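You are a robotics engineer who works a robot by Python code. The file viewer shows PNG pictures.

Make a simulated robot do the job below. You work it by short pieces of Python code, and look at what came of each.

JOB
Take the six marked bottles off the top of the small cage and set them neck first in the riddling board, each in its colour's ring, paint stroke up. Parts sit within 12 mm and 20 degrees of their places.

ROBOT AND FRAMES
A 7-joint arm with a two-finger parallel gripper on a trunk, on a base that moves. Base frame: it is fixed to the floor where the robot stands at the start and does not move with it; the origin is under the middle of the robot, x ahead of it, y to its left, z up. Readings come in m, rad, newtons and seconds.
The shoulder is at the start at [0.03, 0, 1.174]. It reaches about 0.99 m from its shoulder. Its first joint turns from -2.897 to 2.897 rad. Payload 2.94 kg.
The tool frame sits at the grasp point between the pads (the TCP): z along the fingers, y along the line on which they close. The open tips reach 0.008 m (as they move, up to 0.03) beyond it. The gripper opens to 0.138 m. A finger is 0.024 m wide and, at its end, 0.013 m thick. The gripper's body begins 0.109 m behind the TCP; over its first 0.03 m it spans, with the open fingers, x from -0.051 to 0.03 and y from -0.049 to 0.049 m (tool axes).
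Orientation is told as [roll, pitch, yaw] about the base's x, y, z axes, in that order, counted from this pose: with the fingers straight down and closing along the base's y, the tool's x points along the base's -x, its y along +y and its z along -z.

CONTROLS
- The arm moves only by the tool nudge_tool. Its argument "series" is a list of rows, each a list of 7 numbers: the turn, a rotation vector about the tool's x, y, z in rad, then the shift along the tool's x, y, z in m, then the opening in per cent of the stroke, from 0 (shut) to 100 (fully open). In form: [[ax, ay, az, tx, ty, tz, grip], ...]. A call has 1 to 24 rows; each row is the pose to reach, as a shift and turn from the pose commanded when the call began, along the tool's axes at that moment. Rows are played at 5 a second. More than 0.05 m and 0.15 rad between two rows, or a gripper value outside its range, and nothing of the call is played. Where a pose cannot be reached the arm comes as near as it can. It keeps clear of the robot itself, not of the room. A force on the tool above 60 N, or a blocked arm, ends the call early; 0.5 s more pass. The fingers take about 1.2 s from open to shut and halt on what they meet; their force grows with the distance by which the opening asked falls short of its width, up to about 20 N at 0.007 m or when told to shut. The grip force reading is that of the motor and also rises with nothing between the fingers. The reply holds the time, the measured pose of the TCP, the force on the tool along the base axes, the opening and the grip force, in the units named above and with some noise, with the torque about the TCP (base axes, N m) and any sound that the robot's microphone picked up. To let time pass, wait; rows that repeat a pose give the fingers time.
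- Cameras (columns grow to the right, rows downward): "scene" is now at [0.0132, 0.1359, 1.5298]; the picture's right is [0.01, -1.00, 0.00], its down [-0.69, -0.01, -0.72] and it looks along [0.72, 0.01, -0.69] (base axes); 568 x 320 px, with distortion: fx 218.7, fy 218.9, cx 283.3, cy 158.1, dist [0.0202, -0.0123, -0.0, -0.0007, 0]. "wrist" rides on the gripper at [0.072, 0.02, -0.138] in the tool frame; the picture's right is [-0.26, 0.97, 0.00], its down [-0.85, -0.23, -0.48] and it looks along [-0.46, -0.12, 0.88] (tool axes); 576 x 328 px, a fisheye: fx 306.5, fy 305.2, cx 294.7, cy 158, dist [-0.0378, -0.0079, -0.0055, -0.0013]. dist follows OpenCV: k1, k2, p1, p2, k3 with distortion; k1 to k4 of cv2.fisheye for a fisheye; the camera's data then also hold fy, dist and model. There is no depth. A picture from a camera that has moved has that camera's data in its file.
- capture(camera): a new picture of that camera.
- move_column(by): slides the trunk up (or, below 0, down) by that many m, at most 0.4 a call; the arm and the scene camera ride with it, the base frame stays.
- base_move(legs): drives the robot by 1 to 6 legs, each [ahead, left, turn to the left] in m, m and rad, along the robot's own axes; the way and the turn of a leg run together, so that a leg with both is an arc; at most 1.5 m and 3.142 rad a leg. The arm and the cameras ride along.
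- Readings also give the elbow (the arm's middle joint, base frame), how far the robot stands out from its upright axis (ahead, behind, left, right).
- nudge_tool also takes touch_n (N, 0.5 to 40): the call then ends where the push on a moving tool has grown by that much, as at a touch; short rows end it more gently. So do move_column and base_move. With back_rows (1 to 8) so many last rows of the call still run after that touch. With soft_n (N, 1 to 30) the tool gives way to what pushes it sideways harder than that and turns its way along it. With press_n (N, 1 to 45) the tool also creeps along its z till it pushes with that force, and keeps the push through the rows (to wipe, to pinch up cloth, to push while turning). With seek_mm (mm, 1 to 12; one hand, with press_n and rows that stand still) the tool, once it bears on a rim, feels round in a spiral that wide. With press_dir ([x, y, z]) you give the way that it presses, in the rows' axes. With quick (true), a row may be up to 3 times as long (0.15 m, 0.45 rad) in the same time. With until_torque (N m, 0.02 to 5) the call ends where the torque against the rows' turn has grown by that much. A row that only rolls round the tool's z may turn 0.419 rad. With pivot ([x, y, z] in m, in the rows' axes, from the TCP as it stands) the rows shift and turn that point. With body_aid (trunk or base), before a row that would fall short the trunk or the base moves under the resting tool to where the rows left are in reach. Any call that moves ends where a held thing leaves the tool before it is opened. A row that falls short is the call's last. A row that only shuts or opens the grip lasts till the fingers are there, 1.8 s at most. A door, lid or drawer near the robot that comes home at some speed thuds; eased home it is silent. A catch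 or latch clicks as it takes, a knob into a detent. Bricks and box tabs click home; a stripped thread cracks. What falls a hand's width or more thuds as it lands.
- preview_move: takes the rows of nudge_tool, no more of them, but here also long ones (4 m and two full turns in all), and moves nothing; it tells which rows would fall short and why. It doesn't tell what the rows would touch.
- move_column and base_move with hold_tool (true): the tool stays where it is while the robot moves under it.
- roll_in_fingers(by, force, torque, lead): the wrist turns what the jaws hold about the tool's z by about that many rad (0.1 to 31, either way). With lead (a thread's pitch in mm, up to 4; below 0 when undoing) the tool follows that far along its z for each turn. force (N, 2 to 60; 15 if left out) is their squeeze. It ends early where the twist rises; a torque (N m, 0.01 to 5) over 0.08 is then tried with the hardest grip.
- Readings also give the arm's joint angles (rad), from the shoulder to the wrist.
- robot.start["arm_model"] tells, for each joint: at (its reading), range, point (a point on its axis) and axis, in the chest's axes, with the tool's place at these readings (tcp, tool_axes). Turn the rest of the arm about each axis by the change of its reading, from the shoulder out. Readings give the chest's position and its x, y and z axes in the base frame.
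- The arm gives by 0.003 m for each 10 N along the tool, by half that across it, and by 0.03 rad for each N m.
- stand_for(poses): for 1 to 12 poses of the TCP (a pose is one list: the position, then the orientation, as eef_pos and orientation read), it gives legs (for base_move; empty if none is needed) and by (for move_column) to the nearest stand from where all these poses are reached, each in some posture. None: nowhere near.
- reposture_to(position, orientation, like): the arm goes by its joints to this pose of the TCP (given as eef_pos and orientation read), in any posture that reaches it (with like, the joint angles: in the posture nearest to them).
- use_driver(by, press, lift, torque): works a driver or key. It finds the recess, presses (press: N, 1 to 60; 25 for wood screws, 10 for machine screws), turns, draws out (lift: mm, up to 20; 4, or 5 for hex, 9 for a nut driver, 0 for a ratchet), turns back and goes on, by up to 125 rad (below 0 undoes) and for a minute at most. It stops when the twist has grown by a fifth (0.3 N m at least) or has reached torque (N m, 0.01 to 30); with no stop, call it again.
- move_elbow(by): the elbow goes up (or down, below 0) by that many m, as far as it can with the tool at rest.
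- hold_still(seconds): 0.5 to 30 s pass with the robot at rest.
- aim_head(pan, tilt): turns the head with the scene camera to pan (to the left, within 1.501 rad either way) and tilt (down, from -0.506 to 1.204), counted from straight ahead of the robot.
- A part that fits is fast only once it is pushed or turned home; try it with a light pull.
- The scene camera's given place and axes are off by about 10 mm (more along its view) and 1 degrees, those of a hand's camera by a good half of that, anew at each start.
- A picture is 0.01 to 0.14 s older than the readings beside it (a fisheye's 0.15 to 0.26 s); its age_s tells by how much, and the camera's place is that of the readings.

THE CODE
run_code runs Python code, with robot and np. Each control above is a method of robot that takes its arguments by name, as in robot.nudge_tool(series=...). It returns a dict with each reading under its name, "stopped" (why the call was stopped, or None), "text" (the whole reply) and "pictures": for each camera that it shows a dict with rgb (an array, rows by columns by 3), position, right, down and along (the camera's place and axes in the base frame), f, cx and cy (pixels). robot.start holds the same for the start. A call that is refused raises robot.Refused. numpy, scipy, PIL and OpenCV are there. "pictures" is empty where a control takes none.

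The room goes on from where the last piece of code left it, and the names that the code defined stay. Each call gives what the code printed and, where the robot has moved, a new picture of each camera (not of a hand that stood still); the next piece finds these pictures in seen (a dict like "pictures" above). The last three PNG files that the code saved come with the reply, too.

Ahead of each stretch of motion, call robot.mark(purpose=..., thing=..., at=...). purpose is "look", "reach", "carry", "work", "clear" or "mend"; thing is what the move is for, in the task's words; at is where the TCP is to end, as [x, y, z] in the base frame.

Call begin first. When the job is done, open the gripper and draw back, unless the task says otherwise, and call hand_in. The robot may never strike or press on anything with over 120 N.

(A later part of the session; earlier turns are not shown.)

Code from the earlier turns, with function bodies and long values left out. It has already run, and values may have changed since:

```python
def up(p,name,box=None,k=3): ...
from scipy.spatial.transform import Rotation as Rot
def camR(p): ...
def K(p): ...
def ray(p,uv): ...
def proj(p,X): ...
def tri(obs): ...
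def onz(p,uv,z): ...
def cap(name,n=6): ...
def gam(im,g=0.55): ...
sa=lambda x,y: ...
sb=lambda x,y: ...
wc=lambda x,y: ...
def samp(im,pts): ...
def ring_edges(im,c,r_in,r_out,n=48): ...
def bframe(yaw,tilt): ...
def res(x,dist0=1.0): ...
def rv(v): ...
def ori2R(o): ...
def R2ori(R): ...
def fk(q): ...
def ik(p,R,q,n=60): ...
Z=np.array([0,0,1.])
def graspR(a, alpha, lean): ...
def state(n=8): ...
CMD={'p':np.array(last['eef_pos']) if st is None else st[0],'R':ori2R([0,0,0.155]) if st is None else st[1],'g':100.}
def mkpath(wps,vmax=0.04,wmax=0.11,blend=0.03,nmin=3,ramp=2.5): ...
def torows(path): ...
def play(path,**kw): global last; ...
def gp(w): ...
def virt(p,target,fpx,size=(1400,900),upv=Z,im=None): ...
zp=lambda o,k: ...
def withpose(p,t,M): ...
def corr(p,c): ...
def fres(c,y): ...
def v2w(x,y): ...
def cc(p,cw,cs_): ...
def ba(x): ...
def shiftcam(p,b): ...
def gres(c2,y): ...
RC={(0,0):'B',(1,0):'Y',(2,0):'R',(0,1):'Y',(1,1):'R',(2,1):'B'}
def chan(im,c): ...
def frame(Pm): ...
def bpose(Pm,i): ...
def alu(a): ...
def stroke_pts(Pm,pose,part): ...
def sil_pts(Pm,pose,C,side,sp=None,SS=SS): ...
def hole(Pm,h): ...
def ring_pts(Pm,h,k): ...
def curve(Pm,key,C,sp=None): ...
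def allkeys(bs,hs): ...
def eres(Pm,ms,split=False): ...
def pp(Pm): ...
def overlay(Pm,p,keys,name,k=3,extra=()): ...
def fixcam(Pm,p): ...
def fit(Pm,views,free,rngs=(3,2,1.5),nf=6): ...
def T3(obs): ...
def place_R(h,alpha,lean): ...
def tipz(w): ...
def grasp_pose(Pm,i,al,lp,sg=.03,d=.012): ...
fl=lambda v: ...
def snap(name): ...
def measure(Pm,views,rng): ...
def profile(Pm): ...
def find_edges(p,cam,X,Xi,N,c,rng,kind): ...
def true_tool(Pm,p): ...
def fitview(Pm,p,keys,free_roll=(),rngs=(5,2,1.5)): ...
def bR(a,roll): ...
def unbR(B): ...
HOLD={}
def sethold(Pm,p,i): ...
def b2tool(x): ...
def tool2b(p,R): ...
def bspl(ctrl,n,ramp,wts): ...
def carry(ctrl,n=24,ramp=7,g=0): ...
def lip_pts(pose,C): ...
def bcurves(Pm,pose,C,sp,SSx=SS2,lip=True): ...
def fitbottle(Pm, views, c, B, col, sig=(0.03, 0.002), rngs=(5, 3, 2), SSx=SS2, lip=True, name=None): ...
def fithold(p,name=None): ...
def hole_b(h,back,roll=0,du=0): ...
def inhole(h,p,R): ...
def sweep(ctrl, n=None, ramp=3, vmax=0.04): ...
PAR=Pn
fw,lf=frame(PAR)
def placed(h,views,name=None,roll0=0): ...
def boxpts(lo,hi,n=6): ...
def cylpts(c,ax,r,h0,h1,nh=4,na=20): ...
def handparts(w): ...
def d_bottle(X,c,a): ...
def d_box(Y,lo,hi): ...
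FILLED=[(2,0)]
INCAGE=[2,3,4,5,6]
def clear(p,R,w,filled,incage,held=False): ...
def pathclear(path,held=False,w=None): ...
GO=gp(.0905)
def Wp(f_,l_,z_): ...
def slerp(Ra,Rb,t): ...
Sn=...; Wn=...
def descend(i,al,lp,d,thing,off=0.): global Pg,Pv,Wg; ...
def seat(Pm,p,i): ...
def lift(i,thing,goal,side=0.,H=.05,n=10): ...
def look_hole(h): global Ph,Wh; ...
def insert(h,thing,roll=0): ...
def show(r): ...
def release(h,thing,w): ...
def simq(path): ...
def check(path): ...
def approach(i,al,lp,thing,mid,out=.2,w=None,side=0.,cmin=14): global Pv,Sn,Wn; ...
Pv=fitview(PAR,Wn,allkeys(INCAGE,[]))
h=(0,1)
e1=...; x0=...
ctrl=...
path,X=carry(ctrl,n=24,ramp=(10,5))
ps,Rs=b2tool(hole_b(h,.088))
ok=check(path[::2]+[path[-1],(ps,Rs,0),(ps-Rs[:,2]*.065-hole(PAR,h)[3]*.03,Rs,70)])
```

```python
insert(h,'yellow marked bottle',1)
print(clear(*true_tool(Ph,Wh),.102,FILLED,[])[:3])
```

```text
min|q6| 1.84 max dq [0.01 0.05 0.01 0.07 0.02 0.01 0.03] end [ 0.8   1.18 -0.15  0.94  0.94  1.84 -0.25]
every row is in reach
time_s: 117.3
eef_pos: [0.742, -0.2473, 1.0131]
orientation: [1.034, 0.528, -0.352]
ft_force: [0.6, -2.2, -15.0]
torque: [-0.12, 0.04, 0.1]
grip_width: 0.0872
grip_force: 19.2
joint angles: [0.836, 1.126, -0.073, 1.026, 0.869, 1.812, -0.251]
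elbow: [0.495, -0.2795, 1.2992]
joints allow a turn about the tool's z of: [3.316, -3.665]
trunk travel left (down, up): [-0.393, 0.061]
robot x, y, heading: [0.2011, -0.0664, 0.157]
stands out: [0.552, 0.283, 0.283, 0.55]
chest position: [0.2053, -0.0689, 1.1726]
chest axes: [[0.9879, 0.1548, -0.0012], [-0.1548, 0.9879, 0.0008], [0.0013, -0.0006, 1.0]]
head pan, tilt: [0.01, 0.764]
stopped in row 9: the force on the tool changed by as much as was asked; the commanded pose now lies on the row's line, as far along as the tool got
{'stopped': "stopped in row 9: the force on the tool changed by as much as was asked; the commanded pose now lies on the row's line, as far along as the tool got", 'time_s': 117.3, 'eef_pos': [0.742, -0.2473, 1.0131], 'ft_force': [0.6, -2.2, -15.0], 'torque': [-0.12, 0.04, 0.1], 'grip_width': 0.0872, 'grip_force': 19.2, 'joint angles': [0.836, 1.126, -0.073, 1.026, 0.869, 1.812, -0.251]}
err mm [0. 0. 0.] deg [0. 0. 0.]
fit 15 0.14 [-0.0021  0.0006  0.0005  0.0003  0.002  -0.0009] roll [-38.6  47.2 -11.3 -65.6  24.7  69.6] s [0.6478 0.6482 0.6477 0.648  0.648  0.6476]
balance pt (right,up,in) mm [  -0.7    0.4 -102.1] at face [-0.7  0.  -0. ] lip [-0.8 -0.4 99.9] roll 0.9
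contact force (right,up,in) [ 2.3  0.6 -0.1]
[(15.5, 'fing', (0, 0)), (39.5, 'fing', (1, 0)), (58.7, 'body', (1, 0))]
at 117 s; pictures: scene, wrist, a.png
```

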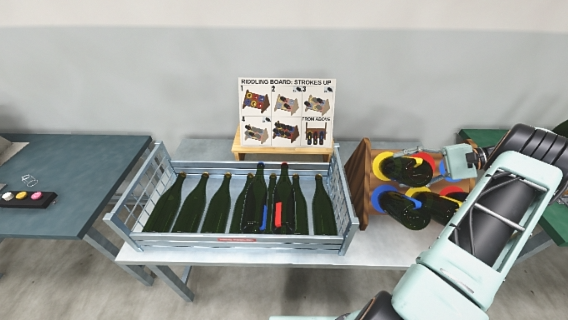

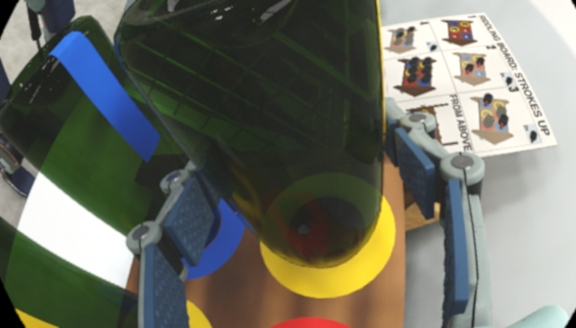

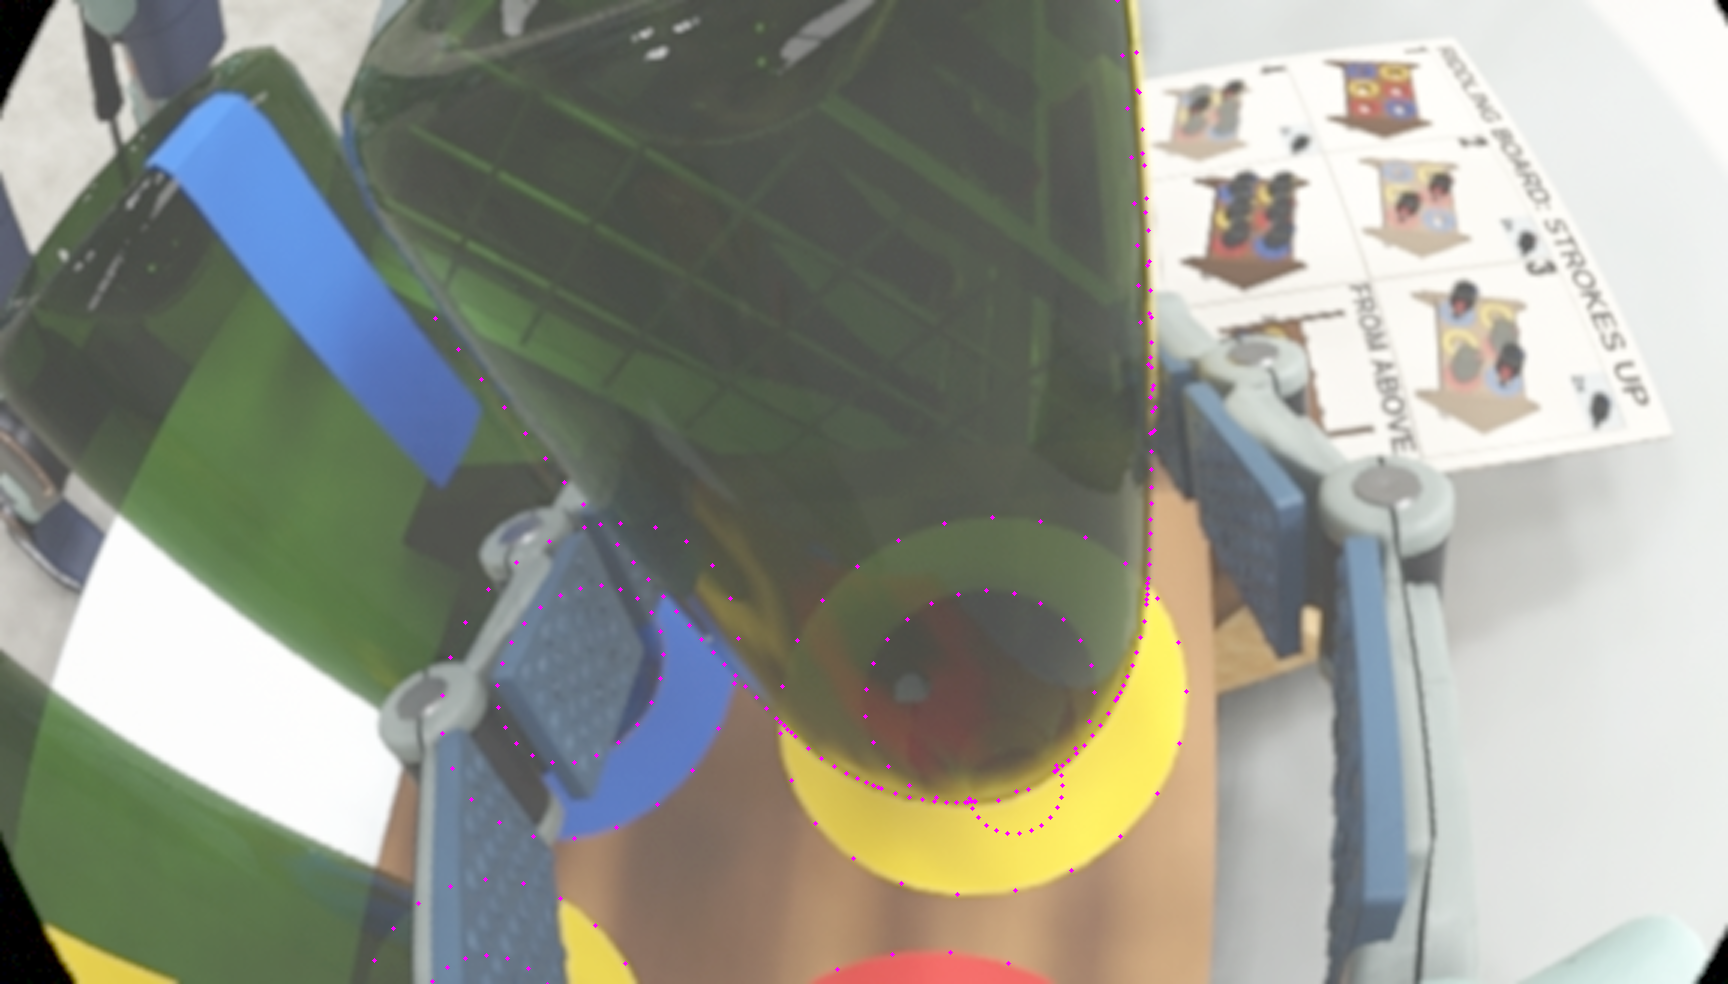

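```python
def approach2(i,al,lp,thing,ctrl,w=None,k=7):
    global Wn,Sn,Pv
    g=GO if w is None else gp(w)
    pg,Rg=grasp_pose(PAR,i,al,lp,sg=.012,d=.015);R=CMD['R']
    path=sweep([(m,slerp(R,Rg,t),CMD['g'] if t==0 else g) for m,t in ctrl]+[(pg-Rg[:,2]*.2,Rg,g),(pg-Rg[:,2]*.06,Rg,g)],vmax=.044)
    print(len(path));c0=pathclear(path[:k]);c=pathclear(path[k:-2])
    robot.mark(purpose='reach',thing=thing,at=fl(pg))
    if c0>4 and c>15 and len(path)<=23 and check(path+[(pg,Rg,g)]):
        play(path);Wn=snap('wrist');Wn['near']=True;Sn=snap('scene')
        Pv=fitview(PAR,Wn,allkeys(INCAGE,[]));overlay(Pv,Wn,allkeys(INCAGE,[]),'a.png');up(gam(Sn['rgb'],.7),'b.png')
        pt,Rt=true_tool(Pv,Wn);print(1000*Rt.T@(pg-pt),np.degrees(Rot.from_matrix(Rt.T@Rg).as_rotvec()))
Sx=snap('scene');fitview(PAR,Sx,allkeys([4,5],RC),(4,5),rngs=(2,1.5))
if release(h,'yellow marked bottle',.106):
    p,R=CMD['p'],CMD['R'];n=hole(PAR,h)[3];dv=-n-R[:,2]*.15
    approach2(4,61,7,'blue marked bottle',[(p+dv*.08,0),(p+dv*.14,0),(p+dv*.19+lf*.03,0),(Wp(.58,-.08,1.12),.55)],w=.0897)
```

```text
fit 131 0.16 [ 0.0005  0.0001  0.0001 -0.0001 -0.0001  0.0002] roll [-38.6  47.2 -11.3 -63.5  26.2  69.6] s [0.6478 0.6482 0.6477 0.6479 0.6482 0.6476]
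{'stopped': None, 'time_s': 118.8, 'eef_pos': [0.7424, -0.2476, 1.012], 'ft_force': [0.3, -0.1, 0.1], 'torque': [0.01, -0.03, -0.02], 'grip_width': 0.1057, 'grip_force': 0.0, 'joint angles': [0.836, 1.134, -0.072, 1.014, 0.869, 1.812, -0.248]}
extra {'mean force': [0.0, -0.36, -2.72]}
err mm [-1.4  3.1 -0.4] deg [0.13 0.03 0.07]
23
clearance [(8.2, 2, 'fing', (0, 1)), (14.1, 0, 'fing', (0, 0)), (35.0, 2, 'fing', (1, 0)), (51.6, 0, 'body', (0, 1)), (55.5, 0, 'cam', (0, 1)), (58.8, 0, 'body', (1, 0))]
clearance [(33.4, 13, 'fing', 'b4'), (43.9, 13, 'fing', 'b5'), (76.2, 0, 'fing', (0, 1)), (81.9, 13, 'fing', 'rail'), (85.2, 0, 'fing', (0, 0)), (103.6, 0, 'body', (0, 1))]
min|q6| 0.38 max dq [0.33 0.25 0.34 0.17 0.85 0.19 0.87] end [-0.16  0.89  0.66  2.1  -1.78  0.86  2.16]
would fall short: row 21, 22, 23, 24 (row 21: joint 1, 2 at its end (1 is at the shoulder); short by 0.02 m and 0.017 rad; another posture of the arm reaches the last pose; with body_aid the robot looks for a place from which the rows are in reach)
at 119 s; pictures: scene, wrist
```

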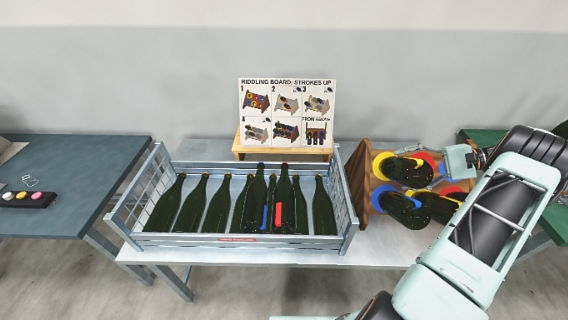

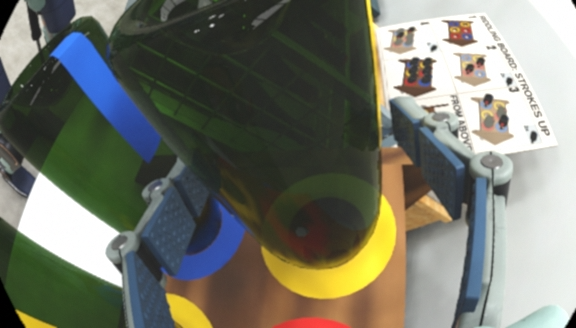

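```python
Sx=snap('scene');up(gam(Sx['rgb'],.7),'c.png',(350,125,530,245),8)
approach2(4,61,7,'blue marked bottle',[(p+dv*.08,0),(p+dv*.13,0),(p+dv*.18+lf*.03+Z*.03,0),(Wp(.72,-.15,1.16),.5),(Wp(.70,.12,1.10),.85)],w=.0897)
```

```text
25
clearance [(8.0, 2, 'fing', (0, 1)), (14.1, 0, 'fing', (0, 0)), (35.2, 2, 'fing', (1, 0)), (51.6, 0, 'body', (0, 1)), (55.5, 0, 'cam', (0, 1)), (58.8, 0, 'body', (1, 0))]
clearance [(35.3, 15, 'fing', 'b4'), (36.9, 0, 'fing', (0, 1)), (46.1, 15, 'fing', 'b5'), (82.9, 15, 'fing', 'rail'), (93.0, 1, 'body', (0, 1)), (107.1, 0, 'fing', (0, 0))]
at 119 s; pictures: c.png
```

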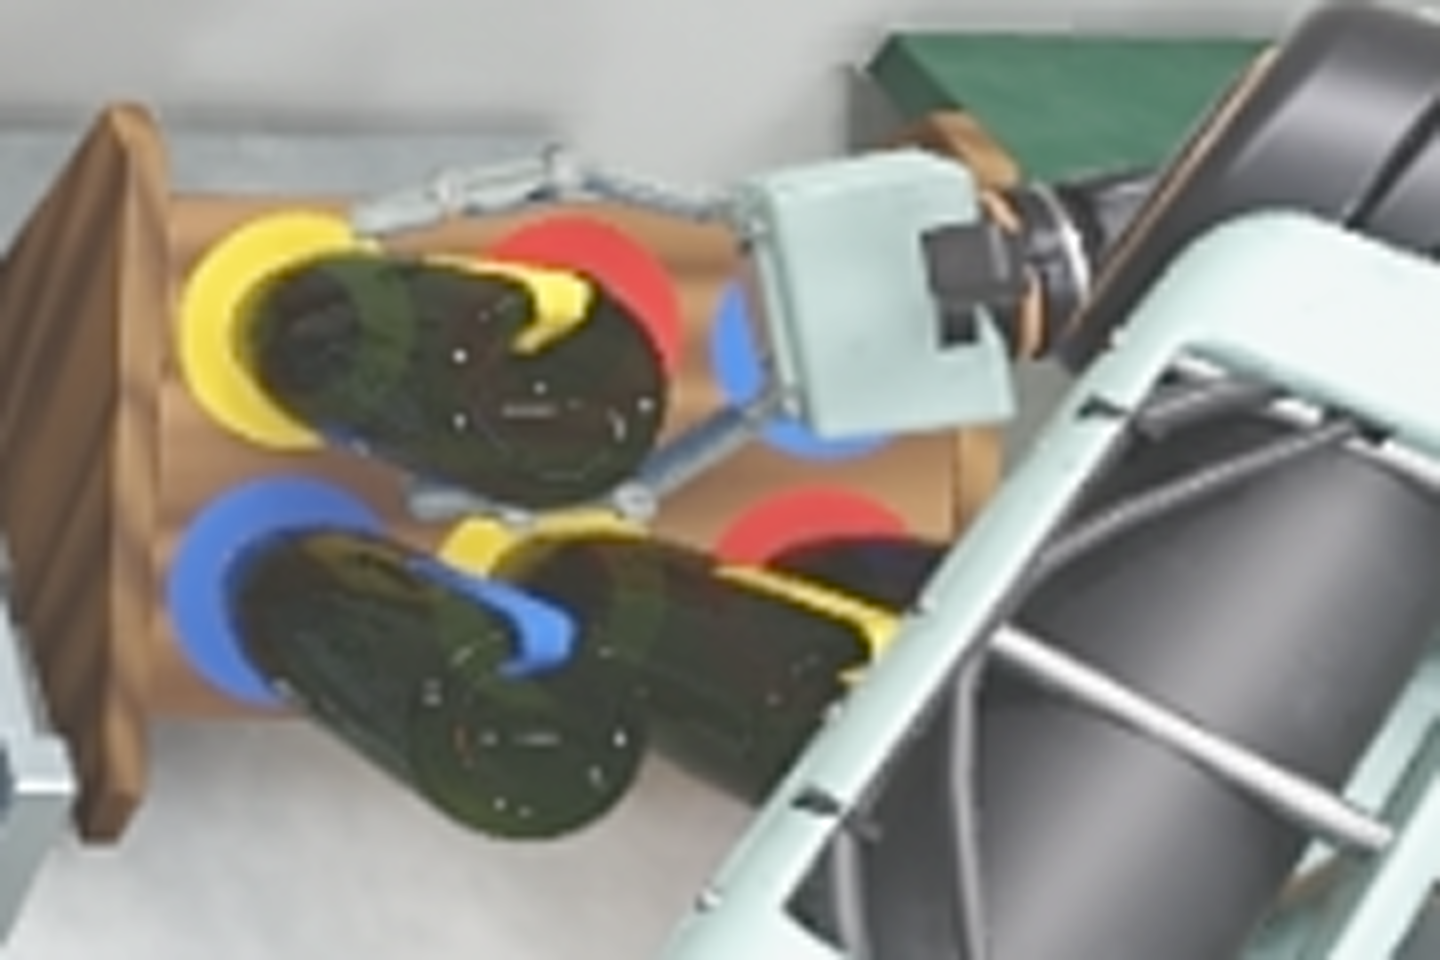

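```python
def approach2(i,al,lp,thing,ctrl,w=None,k=7,vmax=.049):
    global Wn,Sn,Pv
    g=GO if w is None else gp(w)
    pg,Rg=grasp_pose(PAR,i,al,lp,sg=.012,d=.015);R=CMD['R']
    path=sweep([(m,slerp(R,Rg,t),CMD['g'] if t==0 else g) for m,t in ctrl]+[(pg-Rg[:,2]*.17,Rg,g),(pg-Rg[:,2]*.06,Rg,g)],vmax=vmax)
    print(len(path));c0=pathclear(path[:k]);c=pathclear(path[k:-2])
    robot.mark(purpose='reach',thing=thing,at=fl(pg))
    if c0>3.5 and c>15 and len(path)<=24 and check(path[:-1]+[(pg,Rg,g)]):
        play(path);Wn=snap('wrist');Wn['near']=True;Sn=snap('scene')
        Pv=fitview(PAR,Wn,allkeys(INCAGE,[]));overlay(Pv,Wn,allkeys(INCAGE,[]),'a.png');up(gam(Sn['rgb'],.7),'b.png')
        pt,Rt=true_tool(Pv,Wn);print(1000*Rt.T@(pg-pt),np.degrees(Rot.from_matrix(Rt.T@Rg).as_rotvec()))
PAR['roll'][3]=np.radians(-64.5)
approach2(4,61,7,'blue marked bottle',[(p+dv*.08,0),(p+dv*.13,0),(p+dv*.18+lf*.03+Z*.03,0),(Wp(.71,-.15,1.16),.5),(Wp(.69,.12,1.09),.85)],w=.0897)
```

```text
23
clearance [(7.9, 2, 'fing', (0, 1)), (14.1, 0, 'fing', (0, 0)), (35.1, 2, 'fing', (1, 0)), (51.6, 0, 'body', (0, 1)), (55.9, 0, 'cam', (0, 1)), (58.8, 0, 'body', (1, 0))]
clearance [(37.3, 13, 'fing', 'b4'), (39.5, 0, 'fing', (0, 1)), (48.0, 13, 'fing', 'b5'), (85.1, 13, 'fing', 'rail'), (92.8, 0, 'body', (0, 1)), (115.4, 0, 'fing', (0, 0))]
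min|q6| 0.37 max dq [0.17 0.18 0.1  0.12 0.28 0.15 0.34] end [-0.8   0.74 -0.08  2.1  -1.57  0.37  2.24]
every row is in reach
{'stopped': None, 'time_s': 123.9, 'eef_pos': [0.5931, 0.2426, 0.91], 'ft_force': [1.5, -0.1, -0.5], 'torque': [0.04, -0.02, -0.02], 'grip_width': 0.0901, 'grip_force': 0.0, 'joint angles': [-0.766, 0.571, 0.031, 2.183, -1.384, 0.456, 2.065]}
err mm [-4.9  1.5  2.2] deg [0.38 0.26 0.35]
fit 62 0.32 [ 0.0006 -0.0042 -0.0015 -0.0013  0.0003  0.0009] roll [-38.6  47.2 -11.3 -64.5  24.7  69.6] s [0.6478 0.6482 0.6477 0.648  0.648  0.6476]
[-2.3625 -0.2182 63.2662] [ 0.2958 -0.1397 -0.0002]
at 124 s; pictures: scene, wrist, a.png, b.png
```

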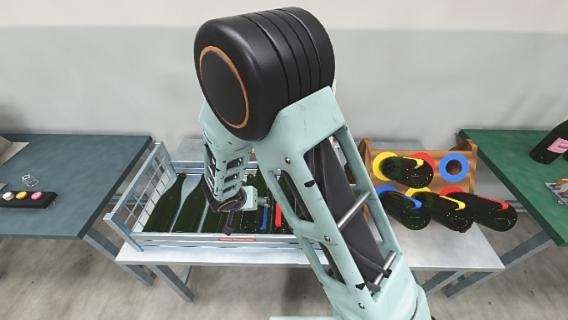

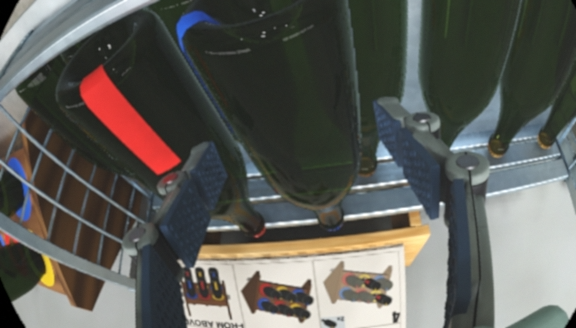

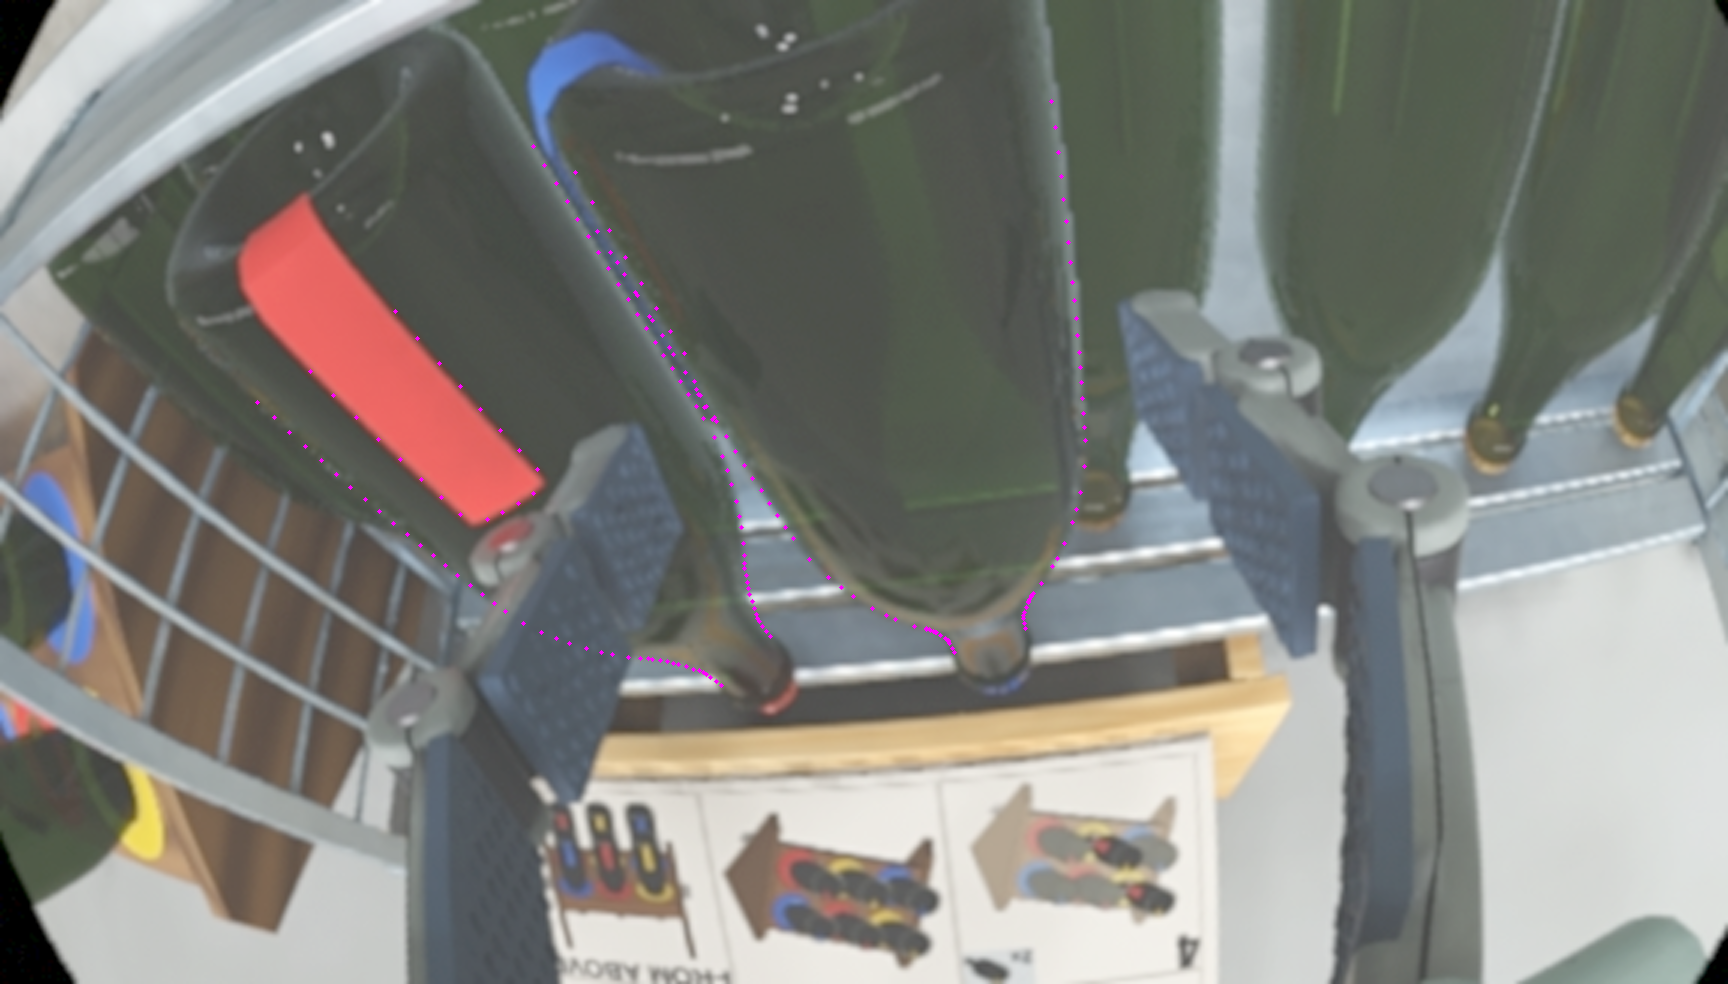

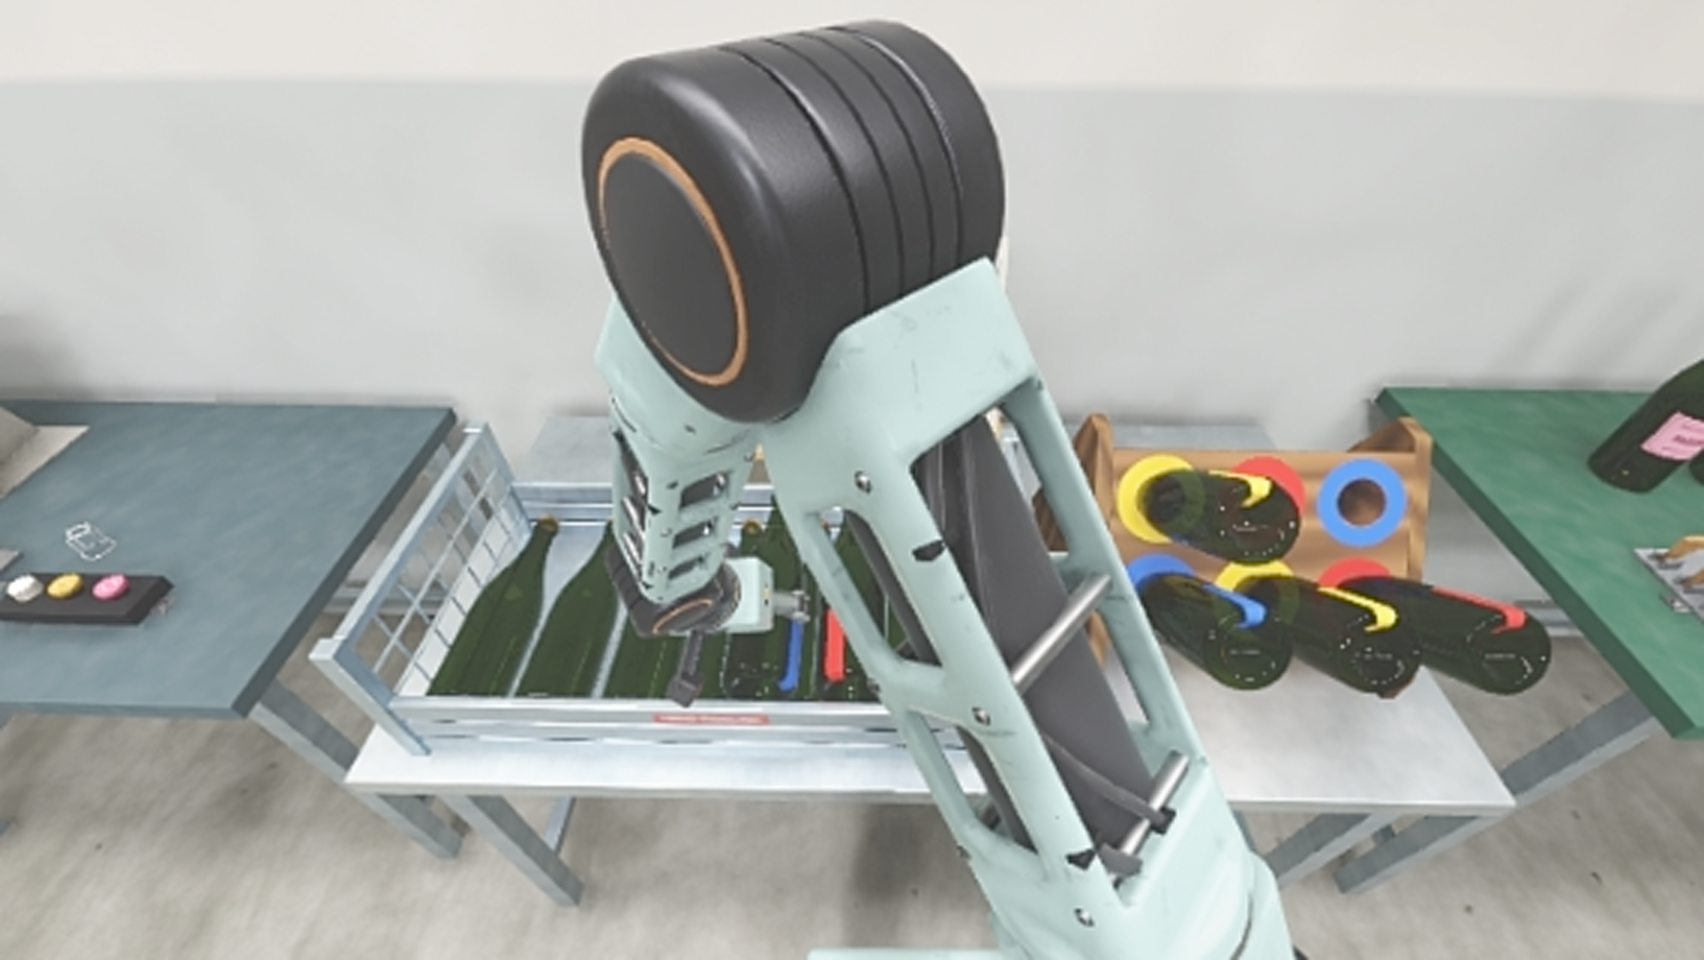

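```python
def descend(i,al,lp,d,thing,off=0.,sg=.014):
    global Pv,Wg,Pg
    pt,Rt=true_tool(Pv,Wn);CMD.update(p=pt,R=Rt)
    pg,Rg=grasp_pose(Pv,i,al,lp,sg=sg,d=d);pg=pg+Rg[:,1]*off
    robot.mark(purpose='reach',thing=thing,at=fl(pg))
    play(mkpath([(pg-Rg[:,2]*.036,Rg,CMD['g']),(pg,Rg,CMD['g'])],vmax=.02,blend=.005,ramp=1),touch_n=7)
    Wg=snap('wrist');Wg['near']=True;Pg=fitview(Pv,Wg,allkeys(INCAGE,[]));s_,d_,y_=seat(Pg,Wg,i)
    if abs(s_-sg)<.004 and d_>d-.004:
        play([(CMD['p'],CMD['R'],0)])
        Wg=snap('wrist');Wg['near']=True;Pg=fitview(Pv,Wg,allkeys(INCAGE,[]));seat(Pg,Wg,i);sethold(Pg,Wg,i)
    overlay(Pg,Wg,allkeys(INCAGE,[]),'a.png')
descend(4,61,7,.015,'blue marked bottle',off=.0002)
h=(2,1)
if HOLD['i']==4:
    x0=tool2b(CMD['p'],CMD['R']);print(x0)
    for ro in(0,-3,-5): print(ro,clear(*b2tool(hole_b(h,.1,ro)),.087,FILLED,[])[:4])
    e1=hole_b(h,.30,-6,du=.02);e1[3]=37
    ctrl=[[x0[0],x0[1]+.005,1.0,0,x0[4],0],[.66,-.05,1.16,10,-52,0],[.63,-.38,1.23,25,-25,0],e1,hole_b(h,.24,-4)]
    path,X=carry(ctrl,n=22,ramp=5);INCAGE.remove(4);pathclear(path[4:],True);INCAGE.append(4)
    check(path+[(*b2tool(hole_b(h,.09,-4)),0)])
```

```text
{'stopped': None, 'time_s': 126.8, 'eef_pos': [0.628, 0.2423, 0.8542], 'ft_force': [-0.1, -0.3, 0.5], 'torque': [0.05, 0.01, -0.01], 'grip_width': 0.0901, 'grip_force': 0.0, 'joint angles': [-0.761, 0.745, -0.038, 2.087, -1.585, 0.396, 2.241]}
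err mm [-1.7  3.  -1.5] deg [ 0.16 -0.14  0.13]
fit 32 0.35 [ 0.0008 -0.0028 -0.0028 -0.0011  0.0002 -0.0015] roll [-38.6  47.2 -11.3 -64.5  24.7  69.6] s [0.6478 0.6482 0.6477 0.648  0.648  0.6476]
pads at s=14.1 mm, 12.9 mm from the tips, side -1.2 mm
{'stopped': None, 'time_s': 127.7, 'eef_pos': [0.628, 0.2418, 0.8547], 'ft_force': [-0.4, -3.5, 0.3], 'torque': [0.02, 0.09, 0.03], 'grip_width': 0.0873, 'grip_force': 20.0, 'joint angles': [-0.761, 0.745, -0.038, 2.087, -1.583, 0.396, 2.241]}
extra {'mean force': [-0.23, -1.23, 0.32]}
err mm [-1.7  2.5 -1. ] deg [ 0.16 -0.14  0.01]
fit 32 0.24 [-0.0022 -0.0027  0.0014 -0.0001 -0.0015  0.0002] roll [-38.6  47.2 -11.3 -64.5  24.7  69.6] s [0.6478 0.6482 0.6477 0.648  0.648  0.6476]
pads at s=14.1 mm, 14.6 mm from the tips, side -1.8 mm
hold [-0.0008 -0.0018  0.0111] [-0.872   0.004   0.4894]
[  0.6631   0.1458   0.8467   0.3282 -64.494    0.1915]
0 [(5.1, 'wrist', (0, 1)), (6.6, 'neck', (0, 1)), (15.6, 'body', (0, 1)), (19.6, 'fing', (2, 0))]
-3 [(14.6, 'wrist', (0, 1)), (14.7, 'neck', (0, 1)), (18.7, 'body', (0, 1)), (19.8, 'fing', (2, 0))]
-5 [(20.2, 'fing', (2, 0)), (21.7, 'body', (0, 1)), (21.8, 'neck', (0, 1)), (22.5, 'wrist', (0, 1))]
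max step 0.055 max acc 0.48
clearance [(27.0, 17, 'bottle', 'board'), (32.3, 17, 'fing', (2, 0)), (34.7, 10, 'bottle', (0, 1)), (37.8, 17, 'bottle', (2, 0)), (41.0, 17, 'bottle', 'sideR'), (54.4, 0, 'bottle', 'sheet')]
min|q6| 0.4 max dq [0.1  0.37 0.1  0.33 0.21 0.12 0.26] end [ 0.29  0.8  -0.37  1.7  -1.55  0.46  0.21]
every row is in reach
at 128 s; pictures: scene, wrist, a.png
```

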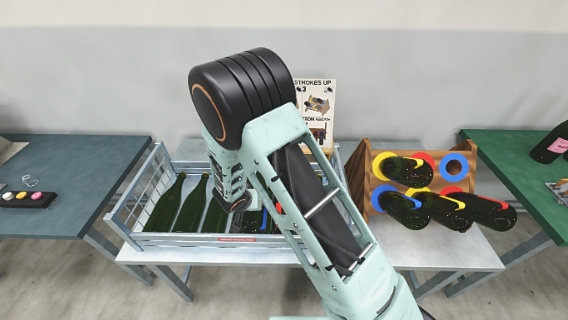

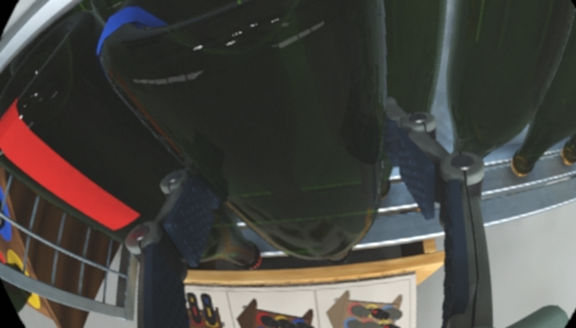

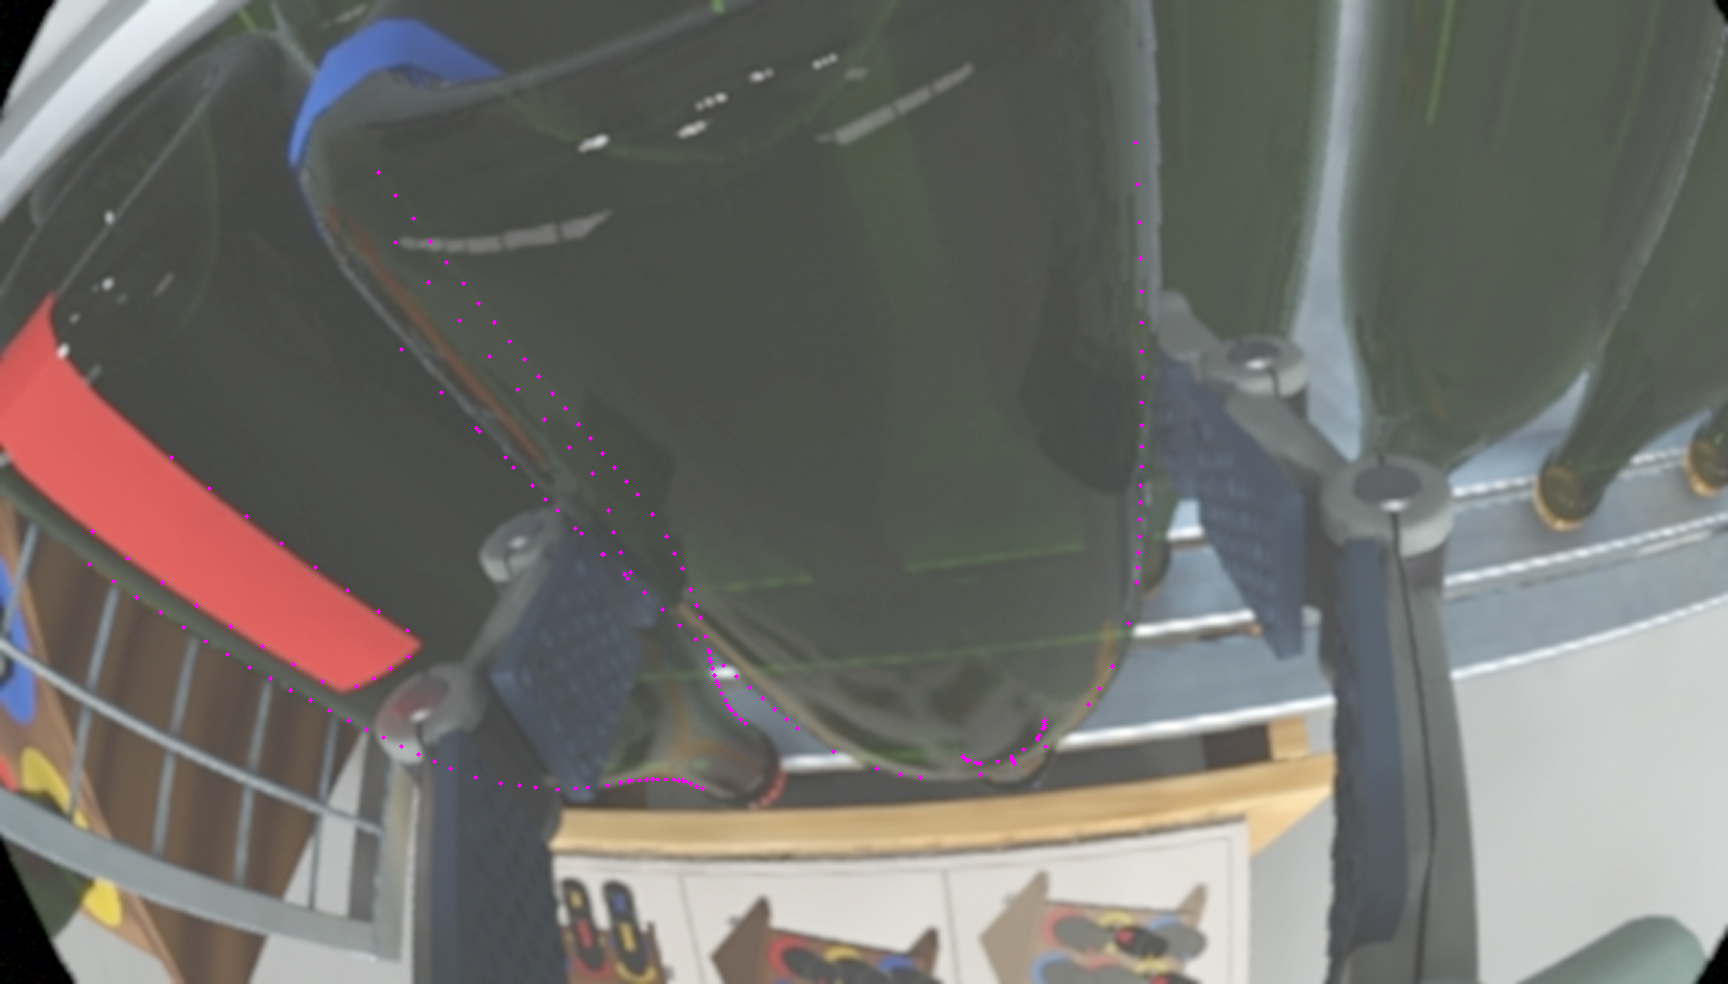

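```python
HOLD['c'][1]=-.0003;a=HOLD['B'][:,0].copy();a[1]=-.003;a/=np.linalg.norm(a);HOLD['B']=rv(np.cross(HOLD['B'][:,0],a))@HOLD['B']
if lift(4,'blue marked bottle',b2tool(hole_b(h,.1))[0],side=.004,H=.06):
    x0=tool2b(CMD['p'],CMD['R'])
    ctrl=[[x0[0],x0[1],1.0,0,x0[4],0],[.66,-.05,1.16,10,-52,0],[.63,-.38,1.235,25,-25,0],e1,hole_b(h,.24,-5)]
    path,X=carry(ctrl,n=24,ramp=6)
    if pathclear(path[3:],True)>20 and check(path):
        play(path);look_hole(h);Sx=snap('scene');up(gam(Sx['rgb'],.7),'b.png')
```

```text
max step 0.011 max acc 0.13
{'stopped': None, 'time_s': 130.7, 'eef_pos': [0.6281, 0.2464, 0.9152], 'ft_force': [0.2, 0.0, -16.0], 'torque': [0.03, 0.09, -0.02], 'grip_width': 0.0867, 'grip_force': 19.7, 'joint angles': [-0.7, 0.588, 0.04, 2.107, -1.304, 0.457, 1.916]}
err mm [-1.   3.1 -0.5] deg [ 0.05  0.13 -0.01]
CoM s 0.014436736851332755
max step 0.049 max acc 0.39
clearance [(27.0, 20, 'bottle', 'board'), (33.9, 20, 'fing', (2, 0)), (37.5, 12, 'bottle', (0, 1)), (37.8, 20, 'bottle', (2, 0)), (41.0, 20, 'bottle', 'sideR'), (54.1, 0, 'bottle', 'sheet')]
min|q6| 0.39 max dq [0.09 0.1  0.05 0.02 0.17 0.11 0.22] end [ 0.32  0.42 -0.46  2.01 -1.62  0.39  0.09]
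every row is in reach
{'stopped': None, 'time_s': 137.1, 'eef_pos': [0.6737, -0.4938, 1.1005], 'ft_force': [1.0, 0.4, -15.5], 'torque': [0.13, 0.02, -0.01], 'grip_width': 0.0867, 'grip_force': 18.8, 'joint angles': [0.14, 0.457, -0.665, 2.021, -1.587, 0.312, 0.113]}
err mm [ 0.2  2.8 -0.3] deg [ 0.26 -0.33  0.34]
fit 60 0.15 [ 0.0011  0.0007 -0.0002  0.0009 -0.0002  0.0012] roll [-38.6  47.2 -11.3 -64.5  24.7  69.6] s [0.6478 0.6482 0.6477 0.648  0.648  0.6476]
balance pt (right,up,in) mm [  -2.3    1.2 -238.7] at face [-3.   2.4 -0. ] lip [ -2.9   2.2 -36.7] roll -5.1
contact force (right,up,in) [-0.3  0.7  0.8]
at 137 s; pictures: scene, wrist, a.png, b.png
```

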